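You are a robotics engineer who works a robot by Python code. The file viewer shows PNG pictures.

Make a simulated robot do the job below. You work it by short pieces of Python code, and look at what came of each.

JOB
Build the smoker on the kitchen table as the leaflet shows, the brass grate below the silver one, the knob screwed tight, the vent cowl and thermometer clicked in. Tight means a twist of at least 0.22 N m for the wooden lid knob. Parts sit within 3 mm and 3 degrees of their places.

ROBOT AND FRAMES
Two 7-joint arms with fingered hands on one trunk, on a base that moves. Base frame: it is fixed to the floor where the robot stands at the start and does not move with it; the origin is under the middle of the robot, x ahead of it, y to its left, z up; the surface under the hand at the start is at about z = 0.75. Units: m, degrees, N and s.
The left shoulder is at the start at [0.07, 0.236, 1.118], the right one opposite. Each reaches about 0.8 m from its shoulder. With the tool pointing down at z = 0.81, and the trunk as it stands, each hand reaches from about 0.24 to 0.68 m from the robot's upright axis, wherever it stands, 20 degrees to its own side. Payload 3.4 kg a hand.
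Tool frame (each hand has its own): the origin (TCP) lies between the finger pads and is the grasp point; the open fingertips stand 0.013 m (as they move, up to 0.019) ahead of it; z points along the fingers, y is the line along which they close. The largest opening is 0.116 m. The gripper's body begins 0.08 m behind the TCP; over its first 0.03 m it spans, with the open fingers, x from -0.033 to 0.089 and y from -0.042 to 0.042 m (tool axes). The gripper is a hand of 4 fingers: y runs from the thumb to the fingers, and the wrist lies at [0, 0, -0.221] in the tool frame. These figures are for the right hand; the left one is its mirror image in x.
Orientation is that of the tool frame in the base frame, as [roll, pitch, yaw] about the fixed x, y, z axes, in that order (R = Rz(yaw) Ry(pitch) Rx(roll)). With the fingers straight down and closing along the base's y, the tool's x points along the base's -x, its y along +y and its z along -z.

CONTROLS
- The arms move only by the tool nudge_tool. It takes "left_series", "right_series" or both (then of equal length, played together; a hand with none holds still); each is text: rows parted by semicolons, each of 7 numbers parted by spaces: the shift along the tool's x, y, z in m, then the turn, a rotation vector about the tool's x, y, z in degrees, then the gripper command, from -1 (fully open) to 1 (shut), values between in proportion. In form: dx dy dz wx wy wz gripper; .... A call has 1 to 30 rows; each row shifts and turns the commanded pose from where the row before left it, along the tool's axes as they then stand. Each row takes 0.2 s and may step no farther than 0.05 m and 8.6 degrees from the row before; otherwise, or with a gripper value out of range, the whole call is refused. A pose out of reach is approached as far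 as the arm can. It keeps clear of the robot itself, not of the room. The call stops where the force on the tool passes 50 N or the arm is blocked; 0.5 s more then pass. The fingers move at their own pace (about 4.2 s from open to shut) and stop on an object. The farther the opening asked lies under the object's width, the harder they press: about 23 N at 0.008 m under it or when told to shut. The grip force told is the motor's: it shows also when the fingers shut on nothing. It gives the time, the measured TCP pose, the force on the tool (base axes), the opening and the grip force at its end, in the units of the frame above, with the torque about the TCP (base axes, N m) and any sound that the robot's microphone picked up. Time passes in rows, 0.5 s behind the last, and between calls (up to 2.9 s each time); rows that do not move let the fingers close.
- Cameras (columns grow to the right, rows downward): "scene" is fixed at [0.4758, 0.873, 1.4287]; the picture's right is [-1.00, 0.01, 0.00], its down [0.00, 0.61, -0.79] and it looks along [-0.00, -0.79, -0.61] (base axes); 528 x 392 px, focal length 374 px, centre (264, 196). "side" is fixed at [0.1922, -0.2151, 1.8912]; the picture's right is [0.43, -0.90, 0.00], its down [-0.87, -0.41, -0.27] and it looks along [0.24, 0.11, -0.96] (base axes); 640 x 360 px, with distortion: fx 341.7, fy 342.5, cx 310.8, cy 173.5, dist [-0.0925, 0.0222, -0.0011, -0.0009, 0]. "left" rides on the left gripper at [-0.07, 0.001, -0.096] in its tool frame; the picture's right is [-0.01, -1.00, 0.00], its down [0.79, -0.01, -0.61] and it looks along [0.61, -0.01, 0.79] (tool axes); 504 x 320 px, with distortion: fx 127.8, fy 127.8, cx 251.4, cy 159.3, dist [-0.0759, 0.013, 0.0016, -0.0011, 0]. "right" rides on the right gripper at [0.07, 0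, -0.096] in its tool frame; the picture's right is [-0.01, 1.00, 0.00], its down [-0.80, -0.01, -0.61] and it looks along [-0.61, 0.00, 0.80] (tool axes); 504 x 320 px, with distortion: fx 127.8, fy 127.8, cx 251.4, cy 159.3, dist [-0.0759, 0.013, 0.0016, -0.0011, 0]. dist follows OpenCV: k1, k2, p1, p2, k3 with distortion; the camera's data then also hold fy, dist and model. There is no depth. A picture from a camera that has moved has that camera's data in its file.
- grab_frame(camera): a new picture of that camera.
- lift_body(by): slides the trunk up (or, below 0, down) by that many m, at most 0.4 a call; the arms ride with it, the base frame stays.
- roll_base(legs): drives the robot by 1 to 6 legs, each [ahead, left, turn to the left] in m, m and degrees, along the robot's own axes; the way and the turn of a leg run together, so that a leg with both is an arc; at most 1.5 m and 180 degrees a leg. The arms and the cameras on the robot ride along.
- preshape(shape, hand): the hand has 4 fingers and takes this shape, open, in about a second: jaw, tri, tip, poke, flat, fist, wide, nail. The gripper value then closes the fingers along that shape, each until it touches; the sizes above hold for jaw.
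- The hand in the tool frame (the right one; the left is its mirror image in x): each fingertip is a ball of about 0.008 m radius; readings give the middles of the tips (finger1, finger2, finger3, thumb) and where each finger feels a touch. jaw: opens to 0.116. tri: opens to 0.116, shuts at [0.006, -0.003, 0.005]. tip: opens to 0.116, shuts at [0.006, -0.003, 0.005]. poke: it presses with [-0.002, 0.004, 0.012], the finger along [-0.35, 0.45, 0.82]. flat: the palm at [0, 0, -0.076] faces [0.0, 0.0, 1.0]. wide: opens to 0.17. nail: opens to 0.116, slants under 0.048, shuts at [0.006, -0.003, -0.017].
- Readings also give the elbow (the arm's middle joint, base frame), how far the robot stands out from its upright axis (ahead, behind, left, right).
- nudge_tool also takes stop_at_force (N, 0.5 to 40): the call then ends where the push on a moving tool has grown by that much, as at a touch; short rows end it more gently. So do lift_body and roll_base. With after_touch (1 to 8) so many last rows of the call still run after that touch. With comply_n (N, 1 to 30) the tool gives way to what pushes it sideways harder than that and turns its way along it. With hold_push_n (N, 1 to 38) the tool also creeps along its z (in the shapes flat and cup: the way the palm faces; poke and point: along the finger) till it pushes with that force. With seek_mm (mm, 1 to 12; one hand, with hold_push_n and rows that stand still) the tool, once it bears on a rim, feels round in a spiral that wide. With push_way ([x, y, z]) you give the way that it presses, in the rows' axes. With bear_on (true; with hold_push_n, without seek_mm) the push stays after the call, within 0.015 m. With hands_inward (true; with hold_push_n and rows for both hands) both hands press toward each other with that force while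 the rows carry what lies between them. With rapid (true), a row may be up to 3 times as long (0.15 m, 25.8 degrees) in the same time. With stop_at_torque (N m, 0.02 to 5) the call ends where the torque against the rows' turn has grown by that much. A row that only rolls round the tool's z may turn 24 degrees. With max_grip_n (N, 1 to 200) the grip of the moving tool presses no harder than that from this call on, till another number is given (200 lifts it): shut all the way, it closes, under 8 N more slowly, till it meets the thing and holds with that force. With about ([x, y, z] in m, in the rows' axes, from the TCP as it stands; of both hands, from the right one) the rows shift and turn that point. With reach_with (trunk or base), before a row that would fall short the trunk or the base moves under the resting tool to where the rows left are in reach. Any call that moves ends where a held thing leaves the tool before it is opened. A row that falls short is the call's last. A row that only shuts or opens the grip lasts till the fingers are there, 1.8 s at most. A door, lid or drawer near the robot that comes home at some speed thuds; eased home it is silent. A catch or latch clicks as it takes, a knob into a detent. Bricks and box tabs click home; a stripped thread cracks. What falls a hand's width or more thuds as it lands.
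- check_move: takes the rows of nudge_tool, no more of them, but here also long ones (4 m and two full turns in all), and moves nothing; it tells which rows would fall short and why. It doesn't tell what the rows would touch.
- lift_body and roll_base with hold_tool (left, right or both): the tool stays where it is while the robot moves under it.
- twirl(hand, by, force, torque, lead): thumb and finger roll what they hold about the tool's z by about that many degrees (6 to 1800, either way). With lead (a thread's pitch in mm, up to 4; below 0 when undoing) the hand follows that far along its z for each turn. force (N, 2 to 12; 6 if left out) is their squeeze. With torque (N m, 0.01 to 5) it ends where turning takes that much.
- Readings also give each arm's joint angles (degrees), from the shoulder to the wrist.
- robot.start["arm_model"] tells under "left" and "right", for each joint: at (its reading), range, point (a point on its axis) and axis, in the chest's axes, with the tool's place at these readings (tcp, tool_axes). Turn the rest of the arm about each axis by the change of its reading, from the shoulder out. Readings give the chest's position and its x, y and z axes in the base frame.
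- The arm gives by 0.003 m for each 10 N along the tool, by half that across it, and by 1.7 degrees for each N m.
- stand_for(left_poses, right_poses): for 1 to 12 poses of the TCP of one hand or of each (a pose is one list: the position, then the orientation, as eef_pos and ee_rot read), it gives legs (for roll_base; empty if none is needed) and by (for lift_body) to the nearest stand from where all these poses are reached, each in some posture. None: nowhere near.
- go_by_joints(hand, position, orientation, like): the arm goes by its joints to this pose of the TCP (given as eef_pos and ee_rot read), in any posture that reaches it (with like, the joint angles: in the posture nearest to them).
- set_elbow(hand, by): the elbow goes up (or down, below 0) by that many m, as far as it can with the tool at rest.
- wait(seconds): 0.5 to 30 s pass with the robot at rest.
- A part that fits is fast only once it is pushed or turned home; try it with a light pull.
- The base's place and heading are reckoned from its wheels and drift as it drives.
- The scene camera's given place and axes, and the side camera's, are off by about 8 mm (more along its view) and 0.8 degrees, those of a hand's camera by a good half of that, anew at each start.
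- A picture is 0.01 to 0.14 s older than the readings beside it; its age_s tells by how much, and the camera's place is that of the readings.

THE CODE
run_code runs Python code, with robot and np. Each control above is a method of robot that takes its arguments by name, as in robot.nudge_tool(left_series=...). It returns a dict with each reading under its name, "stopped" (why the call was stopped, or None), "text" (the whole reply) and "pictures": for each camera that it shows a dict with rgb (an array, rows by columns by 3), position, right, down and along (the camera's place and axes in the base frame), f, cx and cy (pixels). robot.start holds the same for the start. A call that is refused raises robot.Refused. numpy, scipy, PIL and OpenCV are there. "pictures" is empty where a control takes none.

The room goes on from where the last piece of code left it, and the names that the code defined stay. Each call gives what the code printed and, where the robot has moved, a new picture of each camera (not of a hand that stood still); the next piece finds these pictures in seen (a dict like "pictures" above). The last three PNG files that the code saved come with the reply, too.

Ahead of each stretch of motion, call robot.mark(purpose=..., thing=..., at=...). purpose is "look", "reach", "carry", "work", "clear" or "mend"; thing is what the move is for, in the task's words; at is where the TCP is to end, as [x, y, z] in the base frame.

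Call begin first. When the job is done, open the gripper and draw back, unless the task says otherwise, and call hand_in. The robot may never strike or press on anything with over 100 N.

Request:
begin()

```text
The code runs in /workdir/runs/start0.
clock: 0.0
left_eef_pos: [0.4686, 0.0038, 1.1366]
left_ee_rot: [179.9, 0.0, 180.0]
left_ft_force: [-0.5, 0.1, -0.2]
left_ft_torque: [0.03, -0.01, -0.02]
left_grip_width: 0.1159
left_finger_force: 0.1
left_shape: jaw
left_fingertips: [[-0.0201, 0.066, 0.005], [0.0183, 0.0663, 0.005], [0.0187, -0.0666, 0.0054], [-0.019, -0.0665, 0.0051]]
left_joint angles: [110.9, 6.3, -73.3, 65.2, -77.8, 115.2, -25.4]
left_elbow: [0.3245, 0.2406, 1.222]
right_eef_pos: [0.3984, -0.3768, 1.1419]
right_ee_rot: [-180.0, 0.0, 179.8]
right_ft_force: [0.2, -0.1, -0.7]
right_ft_torque: [-0.01, -0.01, -0.01]
right_grip_width: 0.1156
right_finger_force: 0.0
right_shape: jaw
right_fingertips: [[0.0187, 0.0656, 0.0051], [-0.0196, 0.0665, 0.0051], [-0.0194, -0.0654, 0.0053], [0.0197, -0.0658, 0.005]]
right_joint angles: [-1.8, 131.8, 17.3, 95.0, -46.7, 97.6, 105.4]
right_elbow: [0.102, -0.4351, 1.3087]
trunk travel left (down, up): [-0.625, 0.315]
robot x, y, heading: [-0.001, 0.002, -0.4]
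stands out: [0.564, 0.263, 0.31, 0.509]
chest position: [0.0035, -0.0021, 1.1184]
chest axes: [[1.0, 0.0, -0.0025], [0.0, 1.0, 0.0013], [0.0025, -0.0013, 1.0]]
at 0 s; pictures: scene, right, left, side
```

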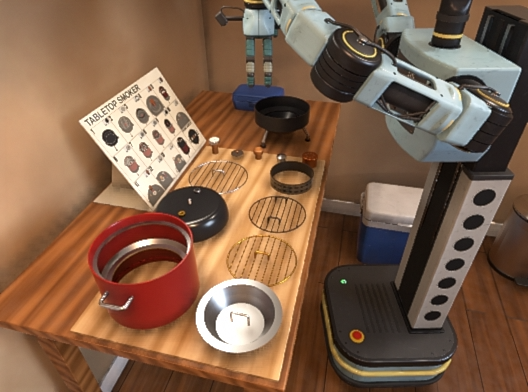

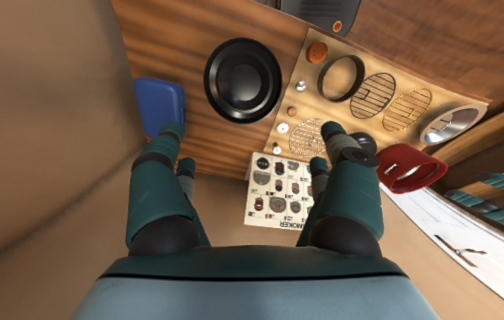

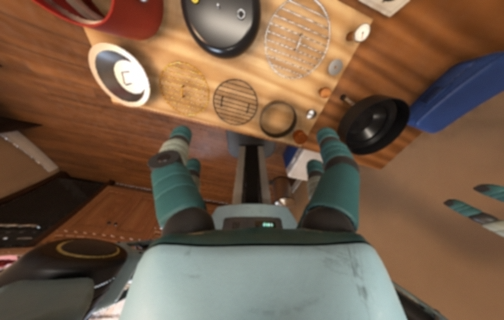

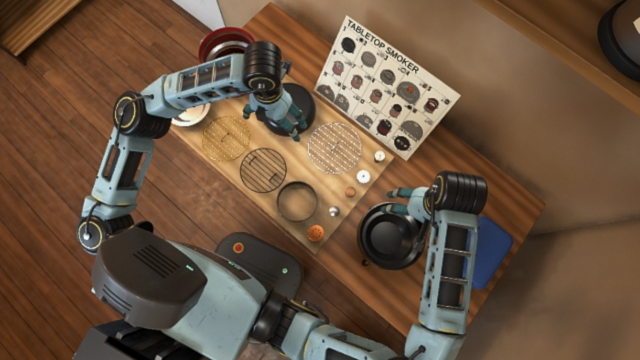

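```python
from PIL import Image
import cv2, json
print(robot.start.keys())
P=robot.start['pictures']
for k,v in P.items():
    print(k,{a:(b if a!='rgb' else b.shape) for a,b in v.items()})
print(robot.start['arm_model'])
def crop(p,box,s,name):
    im=Image.fromarray(p['rgb'] if isinstance(p,dict) else p).crop(box)
    im=im.resize((int(im.width*s),int(im.height*s)),Image.LANCZOS); im.save(name)
crop(P['scene'],(70,55,220,215),6,'a.png')
crop(P['side'],(305,5,470,170),6,'b.png')
crop(P['right'],(235,140,325,235),9,'c.png')
```

```text
dict_keys(['stopped', 'text', 'clock', 'left_eef_pos', 'left_ee_rot', 'left_ft_force', 'left_ft_torque', 'left_grip_width', 'left_finger_force', 'left_shape', 'left_fingertips', 'left_joint angles', 'left_elbow', 'right_eef_pos', 'right_ee_rot', 'right_ft_force', 'right_ft_torque', 'right_grip_width', 'right_finger_force', 'right_shape', 'right_fingertips', 'right_joint angles', 'right_elbow', 'trunk travel left (down, up)', 'robot x, y, heading', 'stands out', 'chest position', 'chest axes', 'pictures', 'arm_model'])
scene {'position': array([0.4758, 0.873 , 1.4287]), 'right': array([-1.    ,  0.0053,  0.    ]), 'down': array([ 0.0032,  0.6079, -0.794 ]), 'along': array([-0.0042, -0.794 , -0.6079]), 'f': 374.1, 'cx': 264.0, 'cy': 196.0, 'age_s': 0.04, 'rgb': (392, 528, 3)}
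right {'position': array([ 0.3311, -0.3756,  1.24  ]), 'right': array([0.0097, 0.9999, 0.0023]), 'down': array([ 0.7955, -0.0091,  0.6057]), 'along': array([ 0.6058, -0.004 , -0.7956]), 'f': 127.8, 'cx': 251.4, 'cy': 159.3, 'fy': 127.8, 'dist': array([-0.0759,  0.013 ,  0.0016, -0.0011,  0.    ]), 'model': 'radial', 'age_s': 0.042, 'rgb': (320, 504, 3)}
left {'position': array([0.5389, 0.0036, 1.2315]), 'right': array([ 9.6e-03, -1.0e+00, -6.0e-04]), 'down': array([-0.7947, -0.0079,  0.607 ]), 'along': array([-0.607 , -0.0053, -0.7948]), 'f': 127.8, 'cx': 251.4, 'cy': 159.3, 'fy': 127.8, 'dist': array([-0.0759,  0.013 ,  0.0016, -0.0011,  0.    ]), 'model': 'radial', 'age_s': 0.04, 'rgb': (320, 504, 3)}
side {'position': array([ 0.1922, -0.2151,  1.8912]), 'right': array([ 0.4255, -0.9049,  0.    ]), 'down': array([-0.8724, -0.4103, -0.2656]), 'along': array([ 0.2403,  0.113 , -0.9641]), 'f': 341.7, 'cx': 310.8, 'cy': 173.5, 'fy': 342.5, 'dist': array([-0.0925,  0.0222, -0.0011, -0.0009,  0.    ]), 'model': 'radial', 'age_s': 0.042, 'rgb': (360, 640, 3)}
{'left': {'at': [110.86, 6.32, -73.28, 65.16, -77.82, 115.2, -25.35], 'range': [[-66.0, 170.0], [-23.0, 147.0], [-147.0, 147.0], [2.0, 144.0], [-164.0, 164.0], [-115.0, 115.0], [-172.0, 172.0]], 'point': [[0.0672, 0.1706, 0.0], [0.0672, 0.2375, 0.0], [0.1433, 0.2466, 0.0292], [0.3209, 0.2405, 0.1062], [0.3825, 0.1755, 0.1534], [0.4621, 0.0069, 0.2419], [0.4623, 0.0068, 0.1869]], 'axis': [[0.0, -1.0, 0.0013], [-0.3585, 0.0012, 0.9335], [-0.9279, -0.1106, -0.3561], [0.3729, -0.2872, -0.8823], [-0.3855, 0.817, -0.4288], [0.9037, 0.4282, 0.0033], [-0.0045, 0.0016, 1.0]], 'slides': [False, False, False, False, False, False, False], 'tcp': [0.463, 0.0065, 0.0205], 'tool_axes': [[-1.0, 0.0, -0.0045], [0.0, 1.0, -0.0016], [0.0045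, -0.0016, -1.0]]}, 'right': {'at': [-1.75, 131.81, 17.32, 94.96, -46.68, 97.62, 105.42], 'range': [[-66.0, 170.0], [-23.0, 147.0], [-147.0, 147.0], [2.0, 144.0], [-164.0, 164.0], [-115.0, 115.0], [-172.0, 172.0]], 'point': [[0.0672, -0.1677, 0.0005], [0.0672, -0.2346, 0.0006], [0.0687, -0.2957, 0.0553], [0.0999, -0.4325, 0.1887], [0.1956, -0.4278, 0.2215], [0.3927, -0.3737, 0.2496], [0.3929, -0.3738, 0.1946]], 'axis': [[0.0, -1.0, 0.0013], [-0.9996, 0.0, 0.0281], [0.0187, -0.7444, 0.6674], [-0.2777, 0.6374, 0.7187], [0.9553, 0.2624, 0.1363], [-0.2645, 0.9644, -0.0029], [0.0043, -0.0018, -1.0]], 'slides': [False, False, False, False, False, False, False], 'tcp': [0.3937, -0.3741, 0.0282], 'tool_axes': [[-1.0, 0.0013, -0.0043], [0.0013, 1.0, -0.0018], [0.0043, -0.0018, -1.0]]}}
at 0 s; pictures: a.png, b.png, c.png
```

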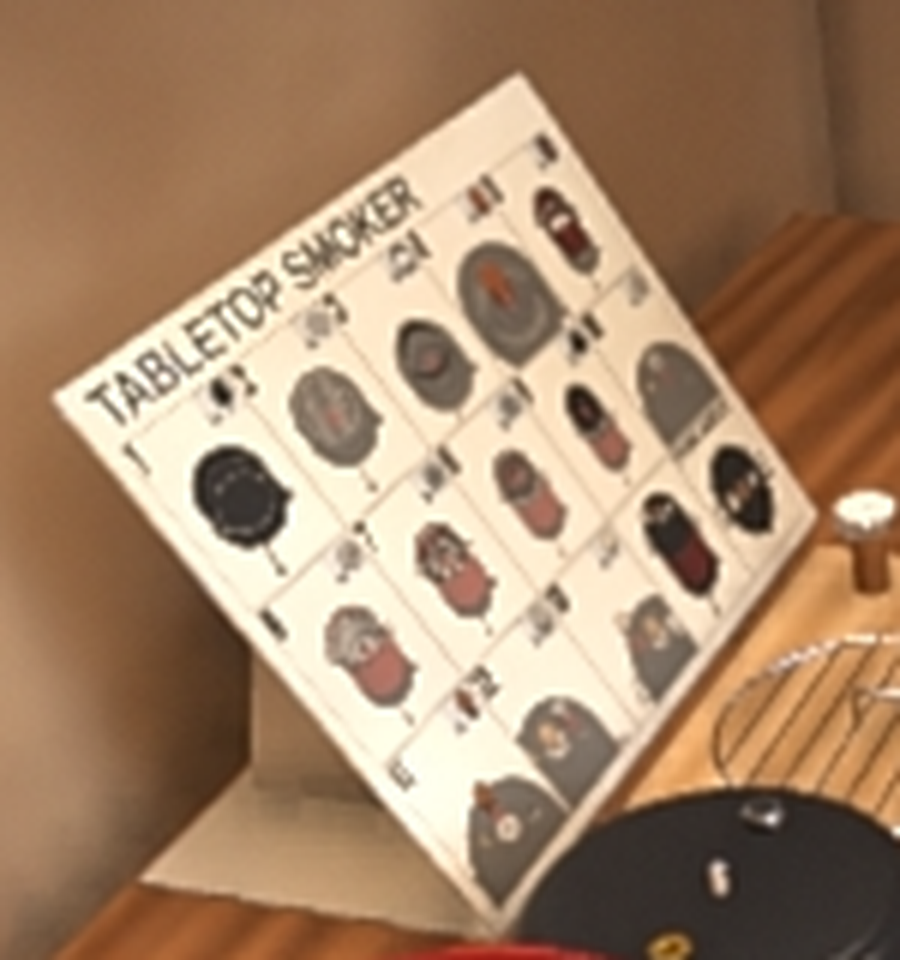

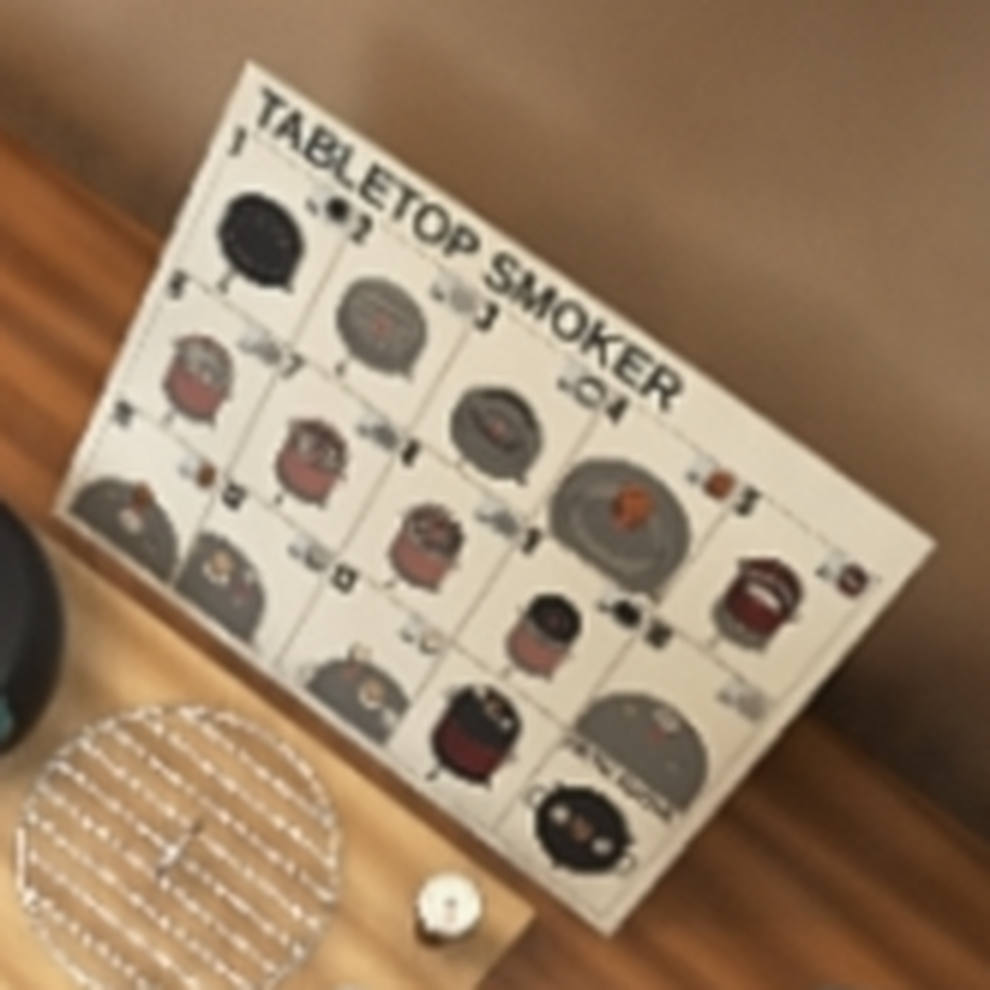

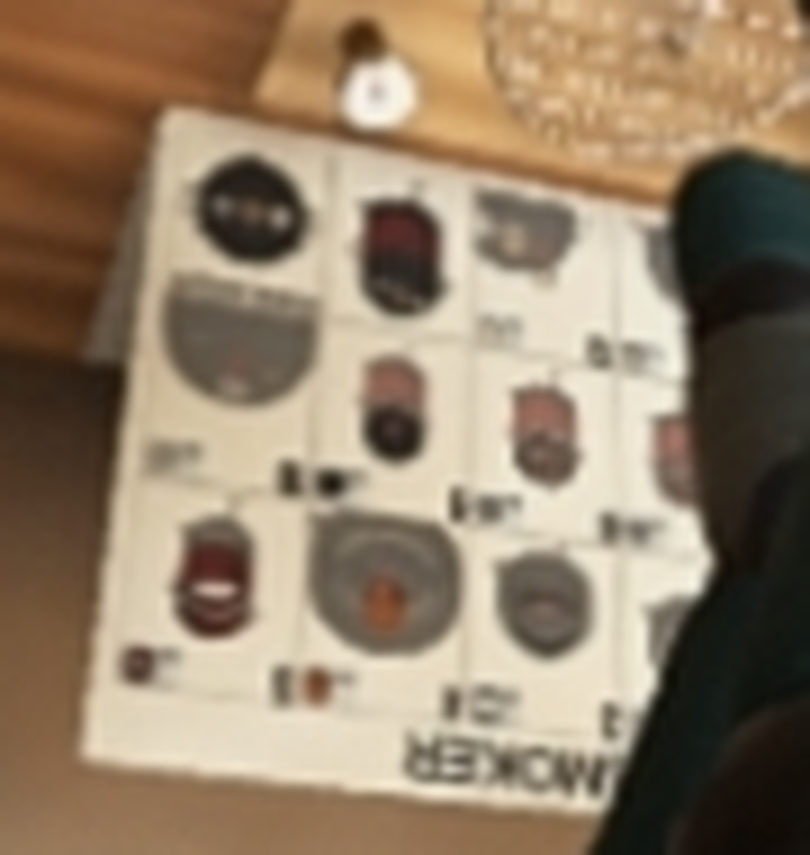

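```python
def avg(cam,n=8):
    fr=[]
    for i in range(n):
        r=robot.grab_frame(camera=cam)
        p=r['pictures'][cam]
        fr.append(p['rgb'].astype(float))
    q=dict(p); q['rgb']=np.clip(np.mean(fr,0),0,255).astype(np.uint8); q['sd']=np.std(fr,0).mean()
    return q
A0={c:avg(c,8) for c in ['scene','side','left','right']}
print({c:A0[c]['sd'] for c in A0})
crop(A0['scene'],(70,80,340,370),4,'a.png')
crop(A0['side'],(160,20,450,280),4,'b.png')
crop(A0['left'],(60,0,430,170),3.5,'c.png')
```

```text
{'scene': np.float64(0.7183301179549039), 'side': np.float64(0.6906547866915901), 'left': np.float64(5.760976540848599), 'right': np.float64(3.725301759610722)}
at 0 s; pictures: a.png, b.png, c.png
```

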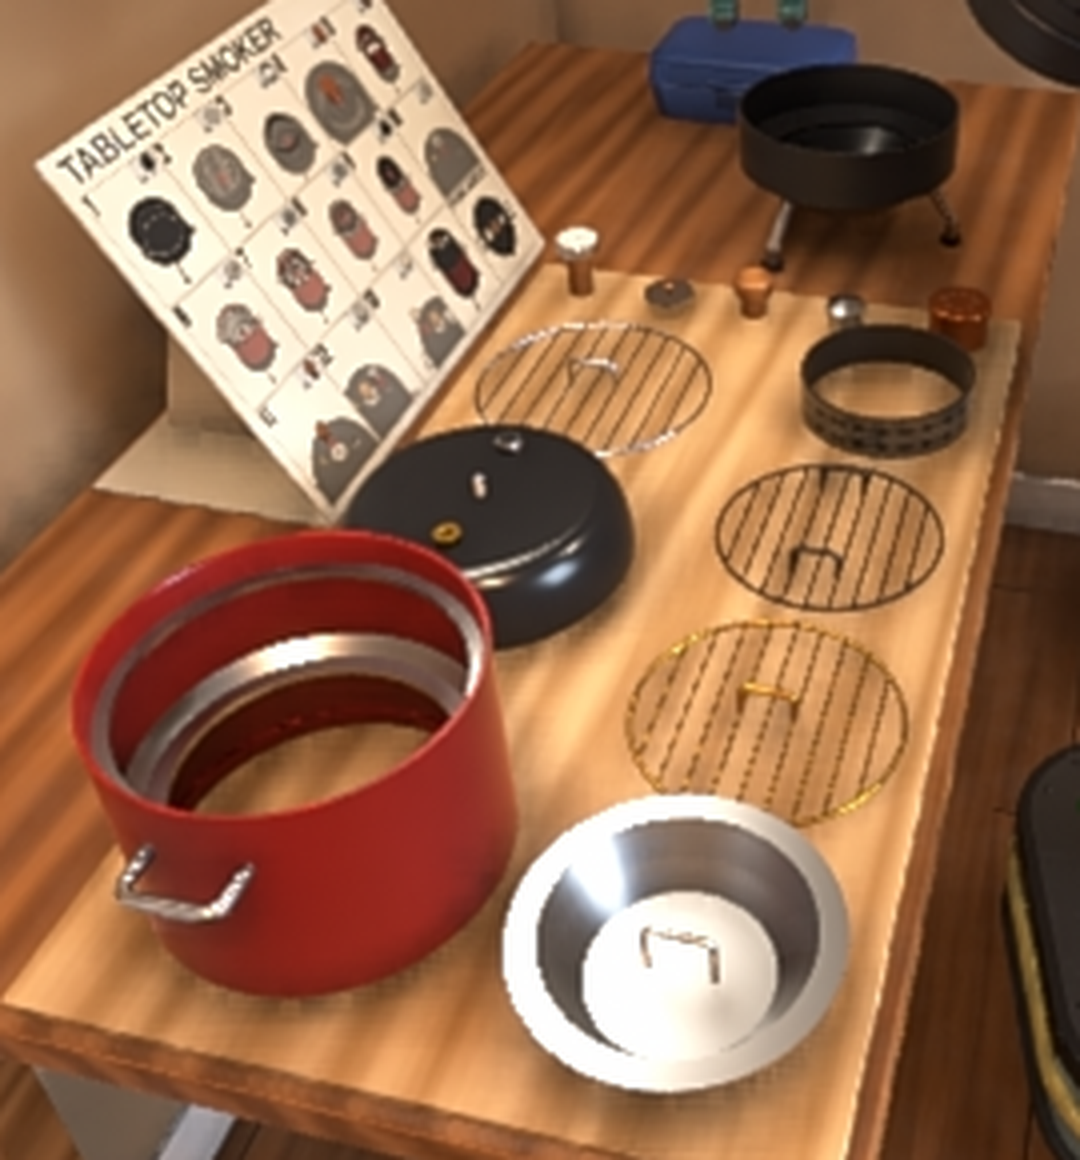

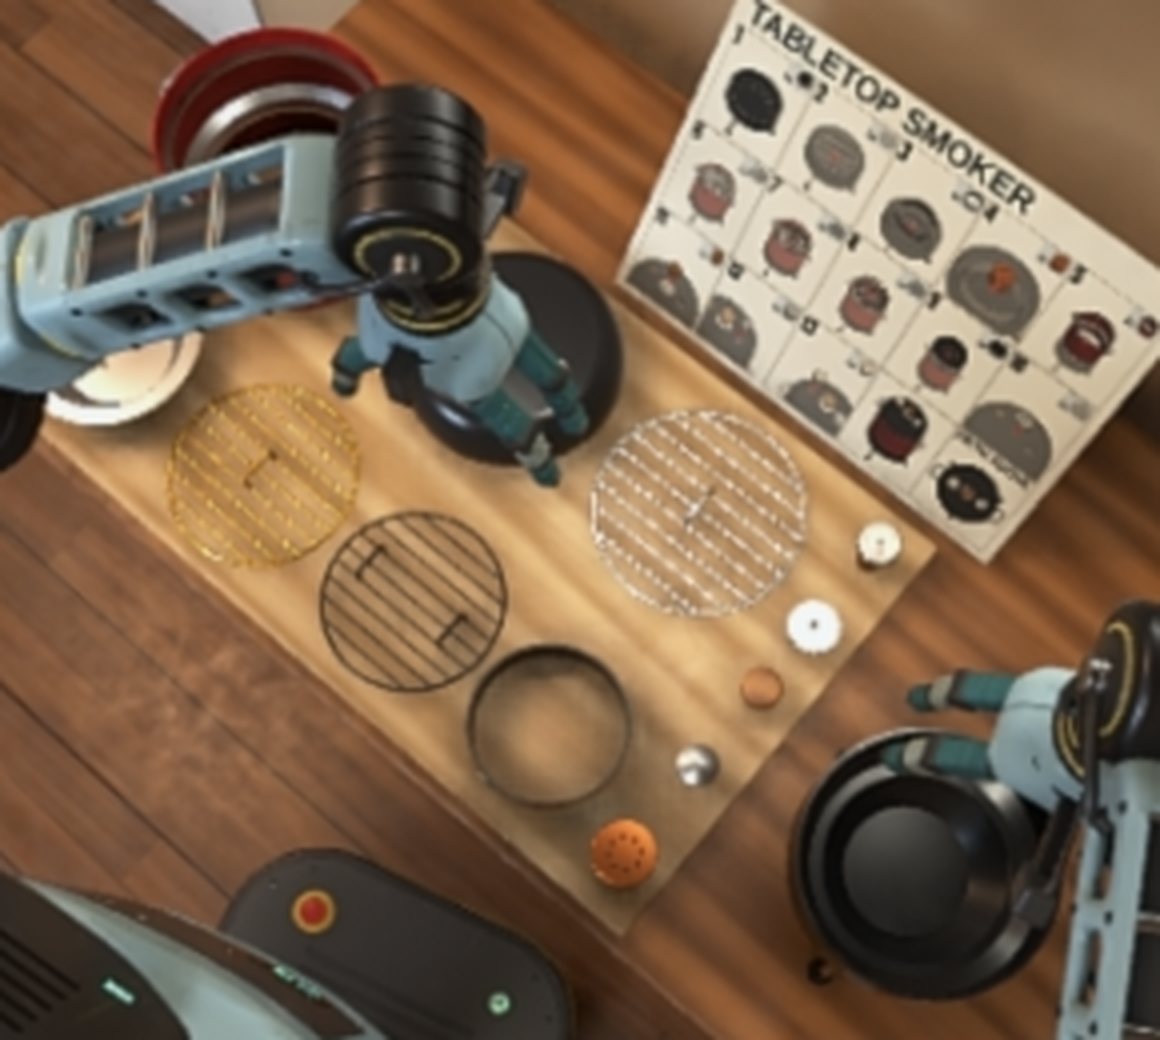

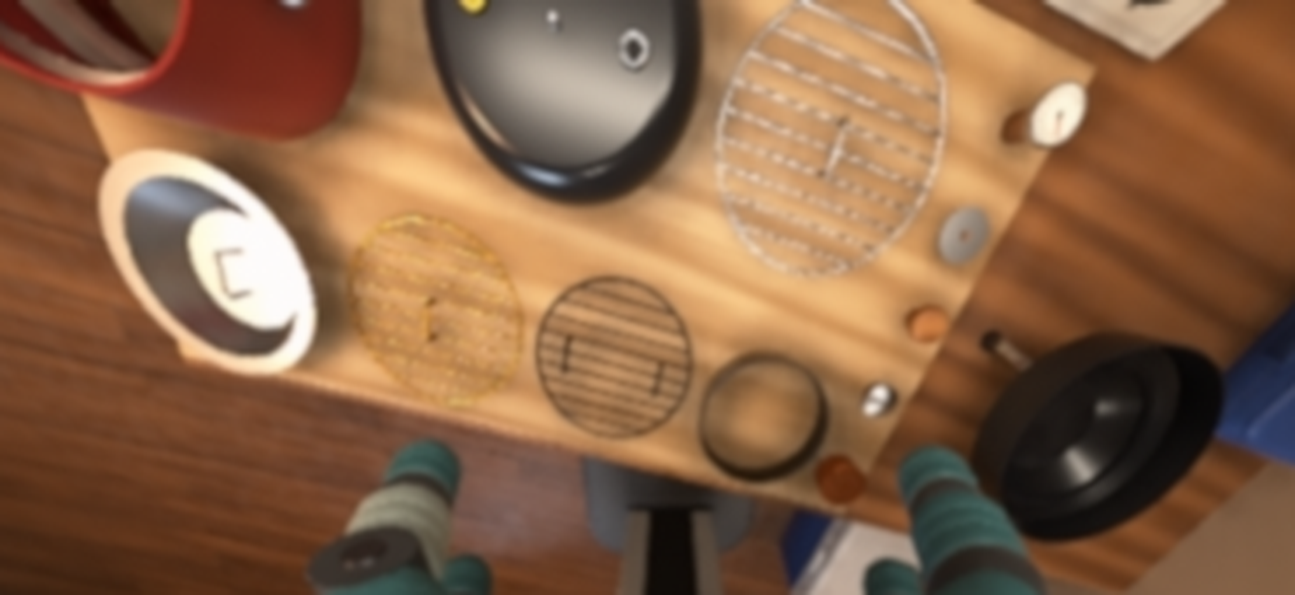

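```python
def rect(p,cs,name,W=1400,H=1100):
    M=cv2.getPerspectiveTransform(np.float32(cs),np.float32([[0,0],[W,0],[W,H],[0,H]]))
    im=cv2.warpPerspective(p['rgb'],M,(W,H),flags=cv2.INTER_LANCZOS4)
    Image.fromarray(im).save(name); return im
cs_side=[(305+249/6-.5,5+60/6-.5),(305+937/6-.5,5+543/6-.5),(305+608/6-.5,5+937/6-.5),(305+51/6-.5,5+512/6-.5)]
cs_scene=[(70+53/6-.5,55+397/6-.5),(70+521/6-.5,55+70/6-.5),(70+817/6-.5,55+518/6-.5),(70+497/6-.5,55+935/6-.5)]
i1=rect(A0['side'],cs_side,'a.png'); i2=rect(A0['scene'],cs_scene,'b.png')
```

```text
at 0 s; pictures: a.png, b.png
```

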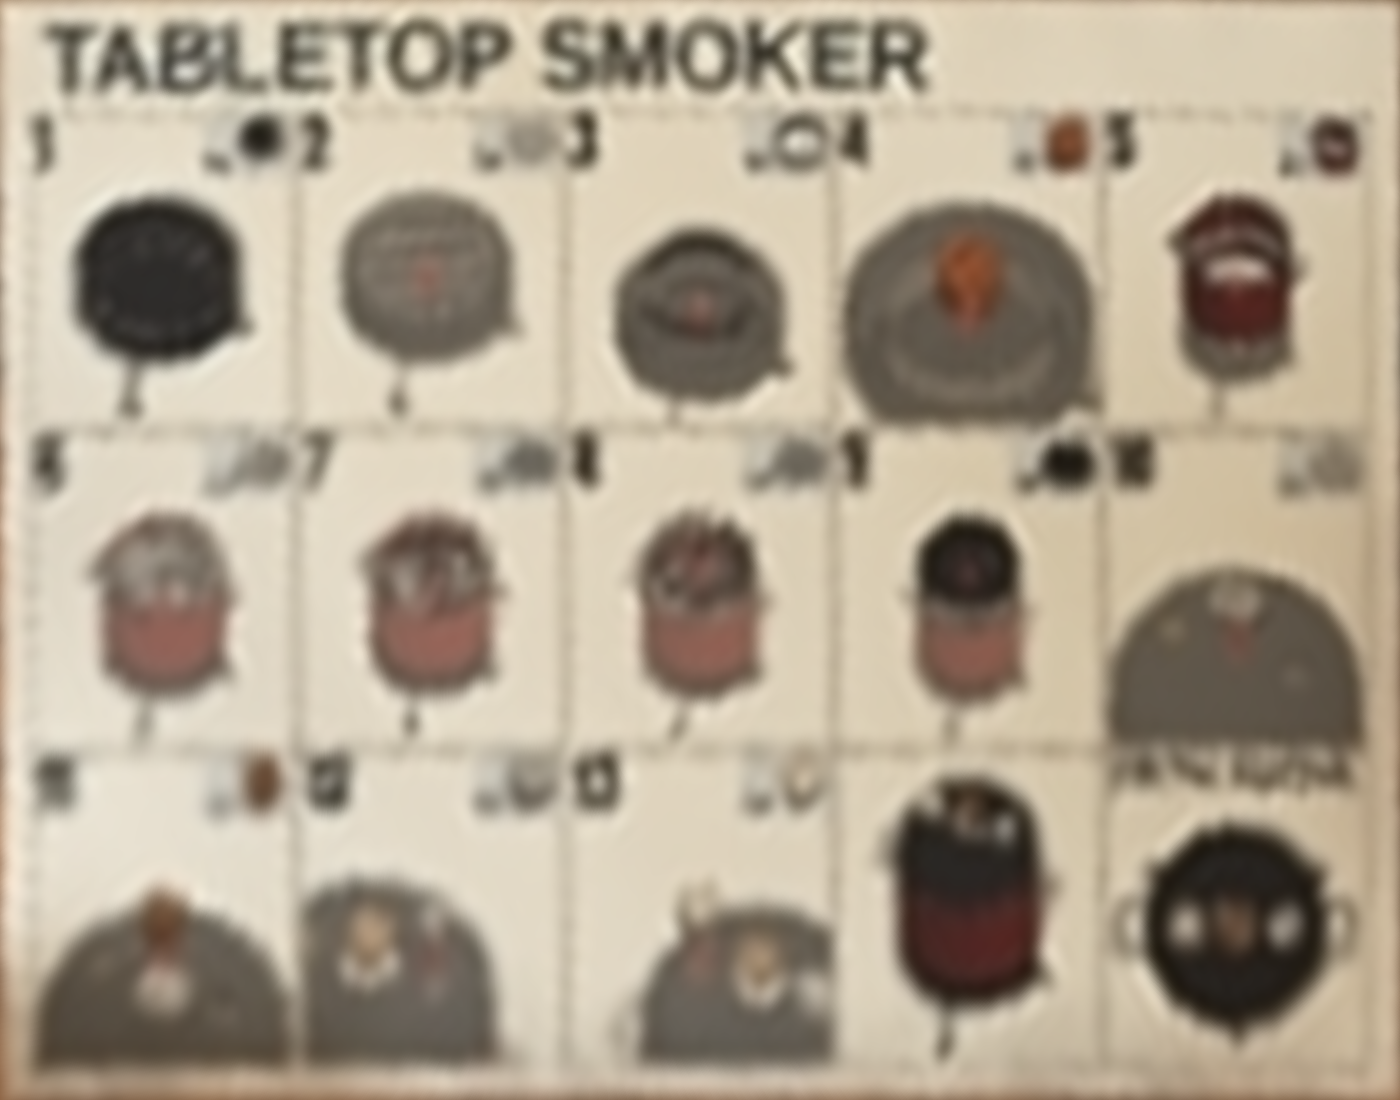

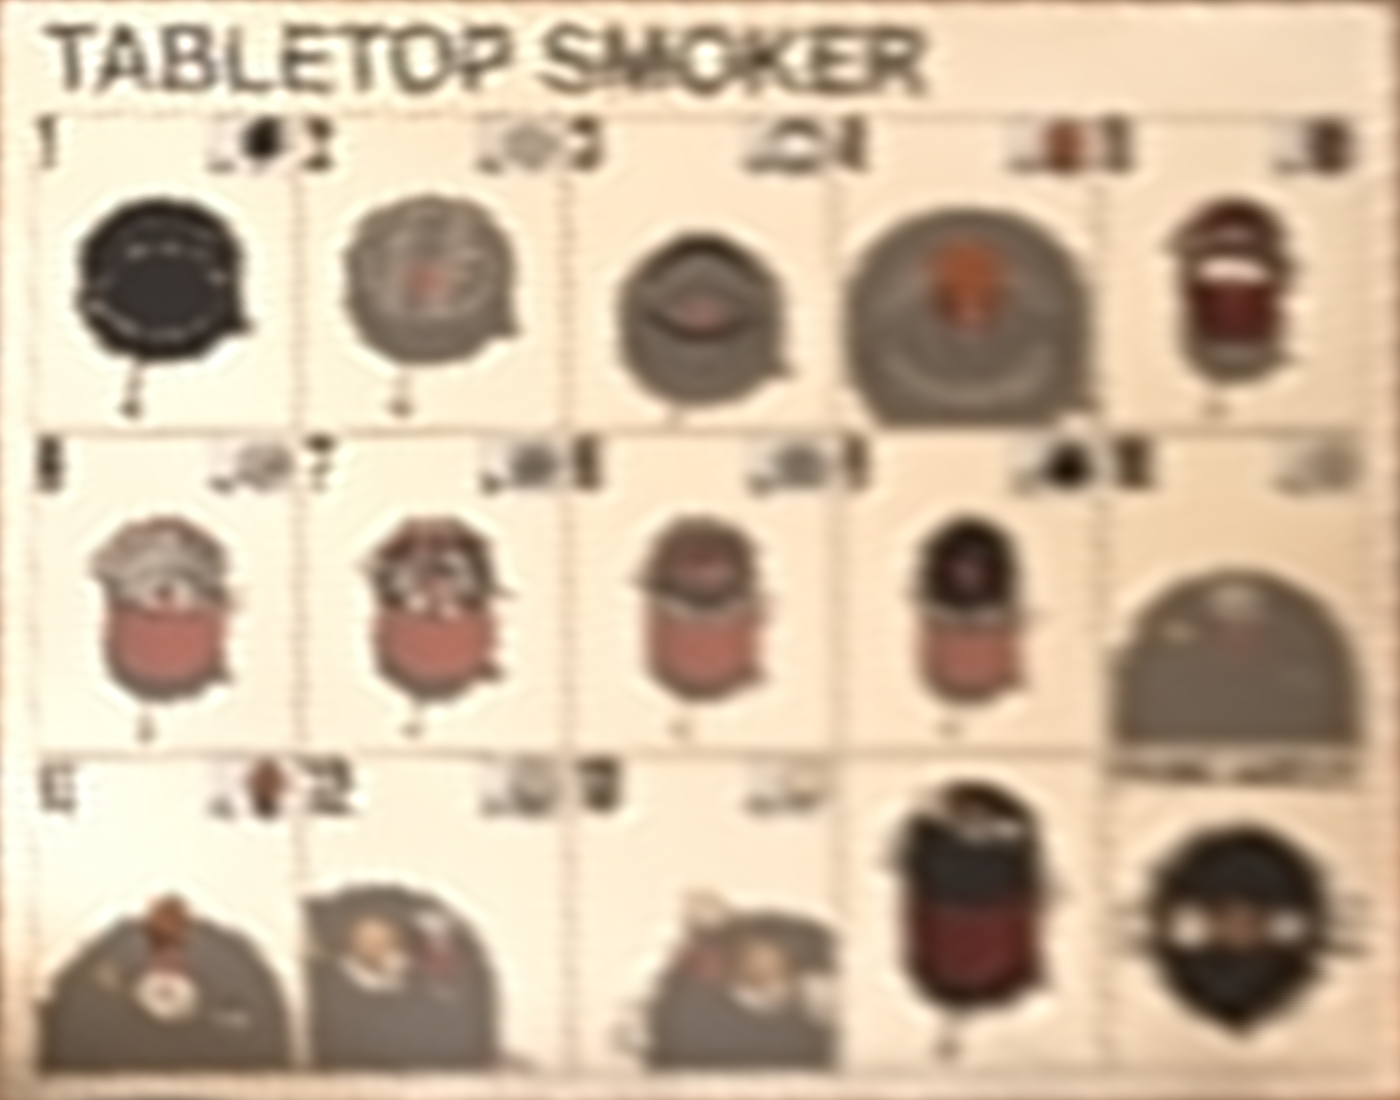

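```python
from scipy.spatial.transform import Rotation as Rot
from scipy.optimize import least_squares
from PIL import ImageDraw
np.set_printoptions(precision=4,suppress=True,linewidth=160)
def camK(p): return np.array([[p['f'],0,p['cx']],[0,p.get('fy',p['f']),p['cy']],[0,0,1.]])
def camD(p): return np.array(p.get('dist',np.zeros(5)),float)
def camR(p):
    R=np.array([p['right'],p['down'],p['along']],float)
    u,s,vt=np.linalg.svd(R); return u@vt
def proj(p,X):
    X=np.atleast_2d(np.array(X,float)); c=(X-p['position'])@camR(p).T
    x=c[:,0]/c[:,2]; y=c[:,1]/c[:,2]; k1,k2,p1,p2,k3=camD(p); r2=x*x+y*y
    s=1+k1*r2+k2*r2**2+k3*r2**3
    xd=x*s+2*p1*x*y+p2*(r2+2*x*x); yd=y*s+p1*(r2+2*y*y)+2*p2*x*y
    return np.c_[p['f']*xd+p['cx'],p.get('fy',p['f'])*yd+p['cy']]
def ray(p,uv):
    uv=np.atleast_2d(np.array(uv,float))
    n=cv2.undistortPointsIter(uv.reshape(-1,1,2),camK(p),camD(p),None,None,(3,100,1e-9)).reshape(-1,2)
    d=np.c_[n,np.ones(len(n))]@camR(p); return d/np.linalg.norm(d,axis=1)[:,None]
def onz(p,uv,z):
    d=ray(p,uv); t=(z-p['position'][2])/d[:,2]; return p['position']+d*t[:,None]
def tri(obs):
    A=np.zeros((3,3));b=np.zeros(3)
    for p,uv in obs:
        d=ray(p,uv)[0]; M=np.eye(3)-np.outer(d,d); A+=M; b+=M@p['position']
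    X=np.linalg.solve(A,b); return X,[np.round(proj(p,X)[0]-uv,1) for p,uv in obs]
def zoom(p,box,s,name=None,pts=None,curves=None,grid=10,gamma=1.0):
    a=p['rgb'] if isinstance(p,dict) else p
    if gamma!=1: a=(255*(a/255.)**gamma).astype(np.uint8)
    im=Image.fromarray(a).crop(box); im=im.resize((int(im.width*s),int(im.height*s)),Image.BICUBIC)
    d=ImageDraw.Draw(im)
    f=lambda u,v:((u+.5-box[0])*s,(v+.5-box[1])*s)
    if grid:
        for u in range(-(-box[0]//grid)*grid,box[2],grid):
            x,_=f(u,0); d.line([(x,0),(x,8)],fill=(0,255,255)); d.text((x+2,8),str(u),fill=(0,255,255))
            for v in range(-(-box[1]//grid)*grid,box[3],grid):
                x,y=f(u,v); d.ellipse([x-1,y-1,x+1,y+1],fill=(0,255,255))
        for v in range(-(-box[1]//grid)*grid,box[3],grid):
            _,y=f(0,v); d.line([(0,y),(8,y)],fill=(0,255,255)); d.text((10,y-5),str(v),fill=(0,255,255))
    if pts is not None:
        for u,v in proj(p,pts):
            x,y=f(u,v); d.line([(x-5,y),(x+5,y)],fill=(255,0,255)); d.line([(x,y-5),(x,y+5)],fill=(255,0,255))
    if curves is not None:
        for c in curves:
            for u,v in proj(p,c):
                x,y=f(u,v); d.ellipse([x-1,y-1,x+1,y+1],fill=(0,255,0))
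    if name: im.save(name)
    return im
def circ(c,r,n=72):
    t=np.linspace(0,2*np.pi,n,endpoint=False); return np.c_[c[0]+r*np.cos(t),c[1]+r*np.sin(t),np.full(n,c[2])]
zoom(A0['scene'],(180,85,330,240),7,'a.png',gamma=.7)
zoom(A0['side'],(230,110,430,275),6,'b.png',gamma=.7)
zoom(A0['right'],(195,20,405,170),6,'c.png',gamma=.7)
```

```text
at 0 s; pictures: a.png, b.png, c.png
```

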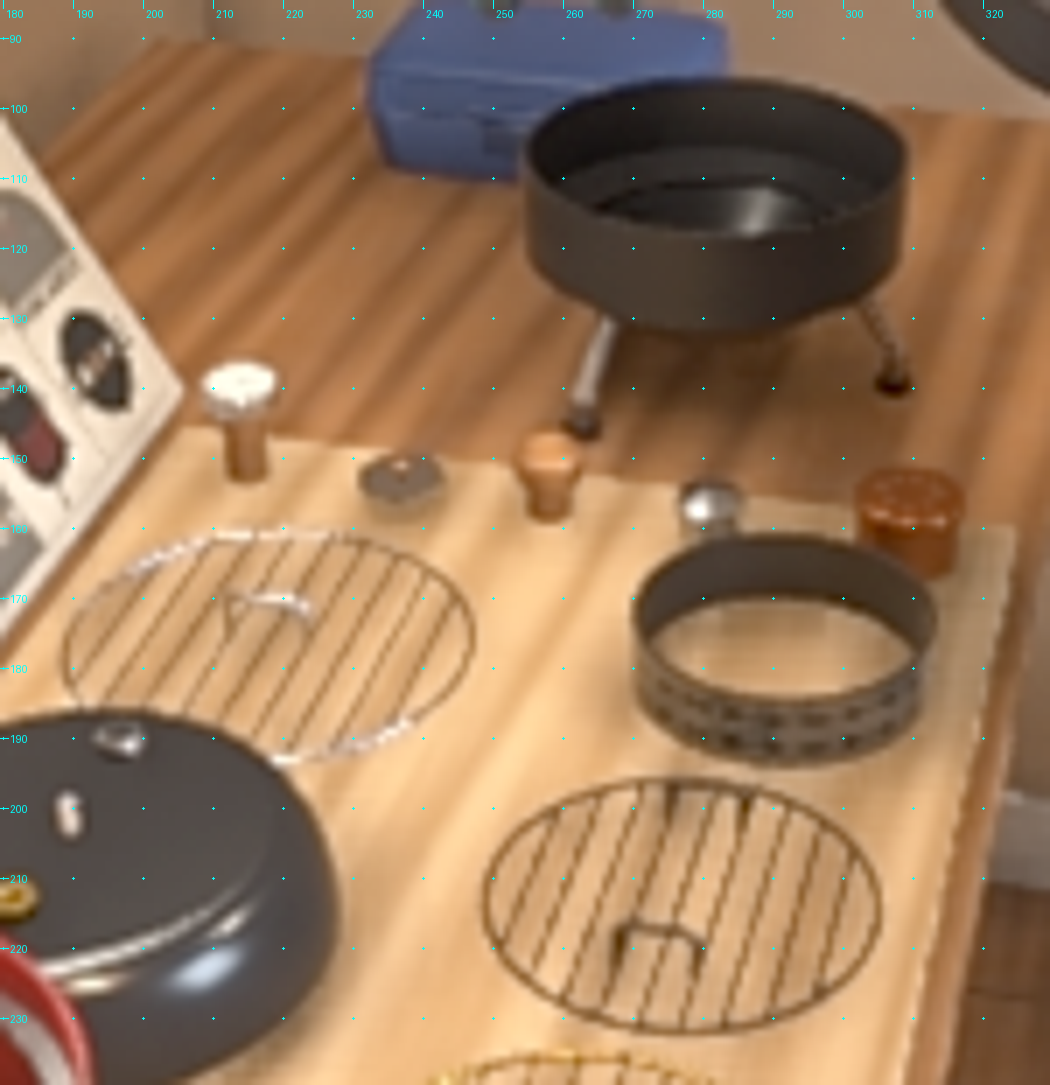

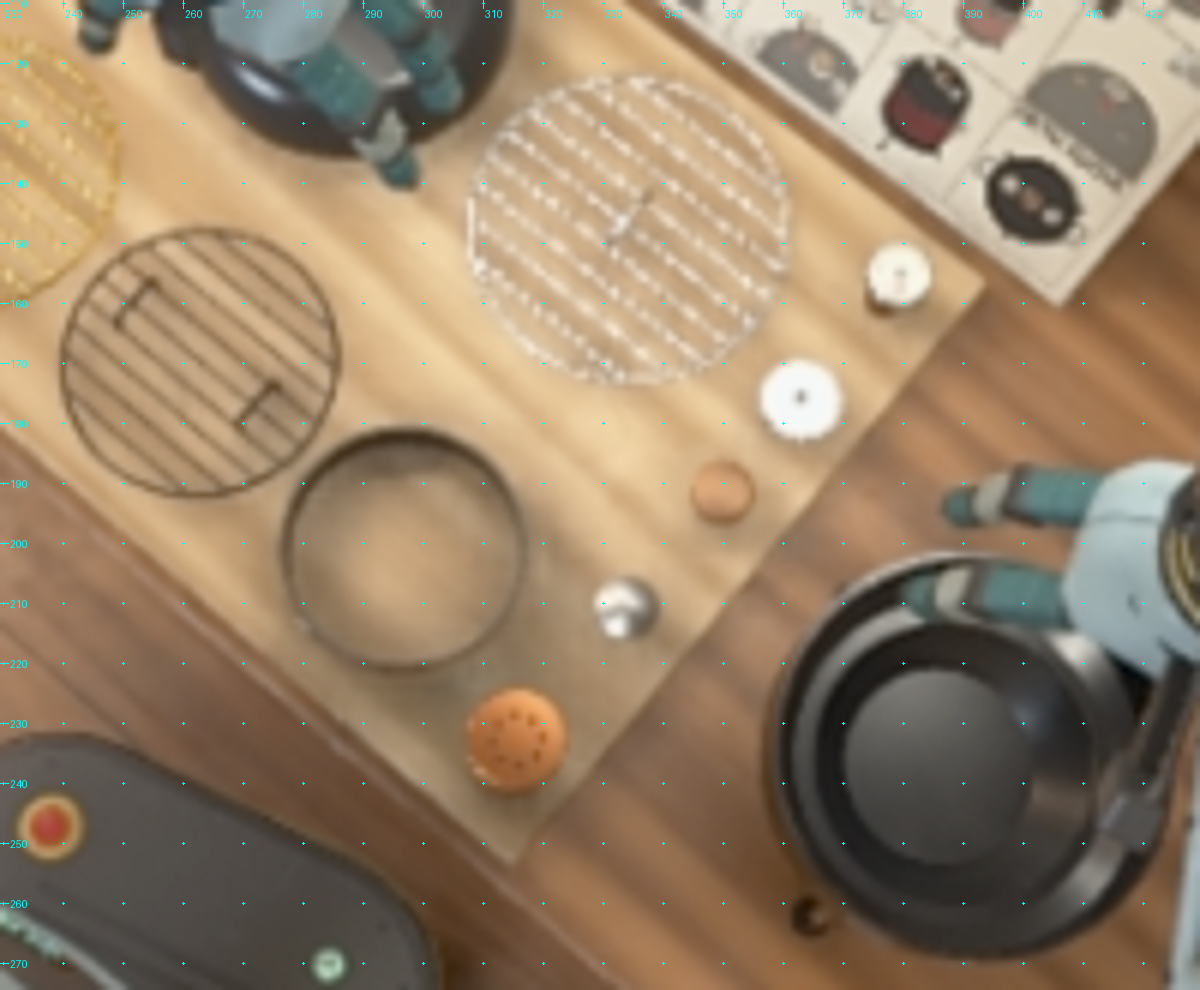

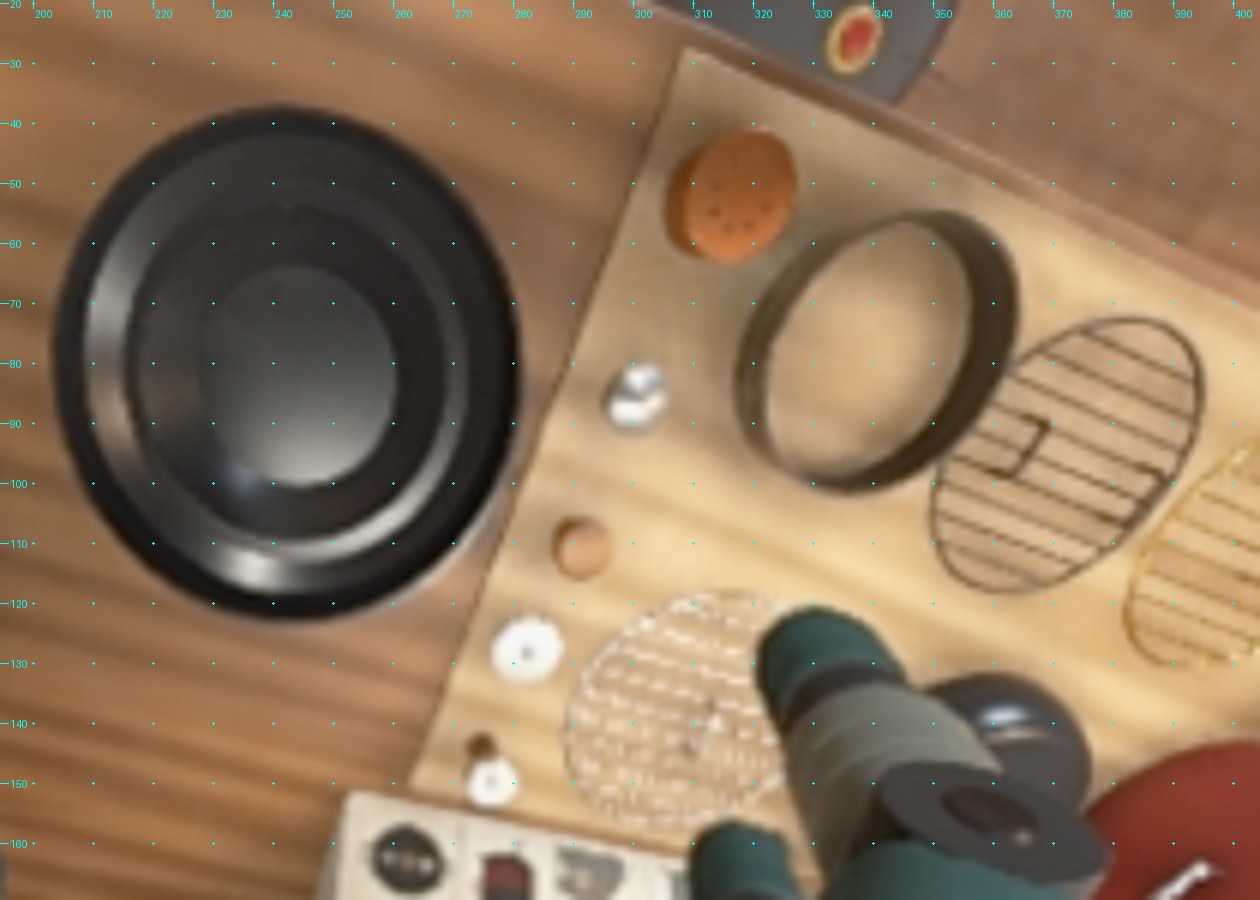

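```python
zoom(A0['left'],(200,0,420,160),6,'a.png',gamma=.7)
zoom(A0['left'],(20,0,270,140),5,'b.png',gamma=.7)
zoom(A0['scene'],(65,175,310,385),5,'c.png',gamma=.7)
```

```text
at 0 s; pictures: a.png, b.png, c.png
```

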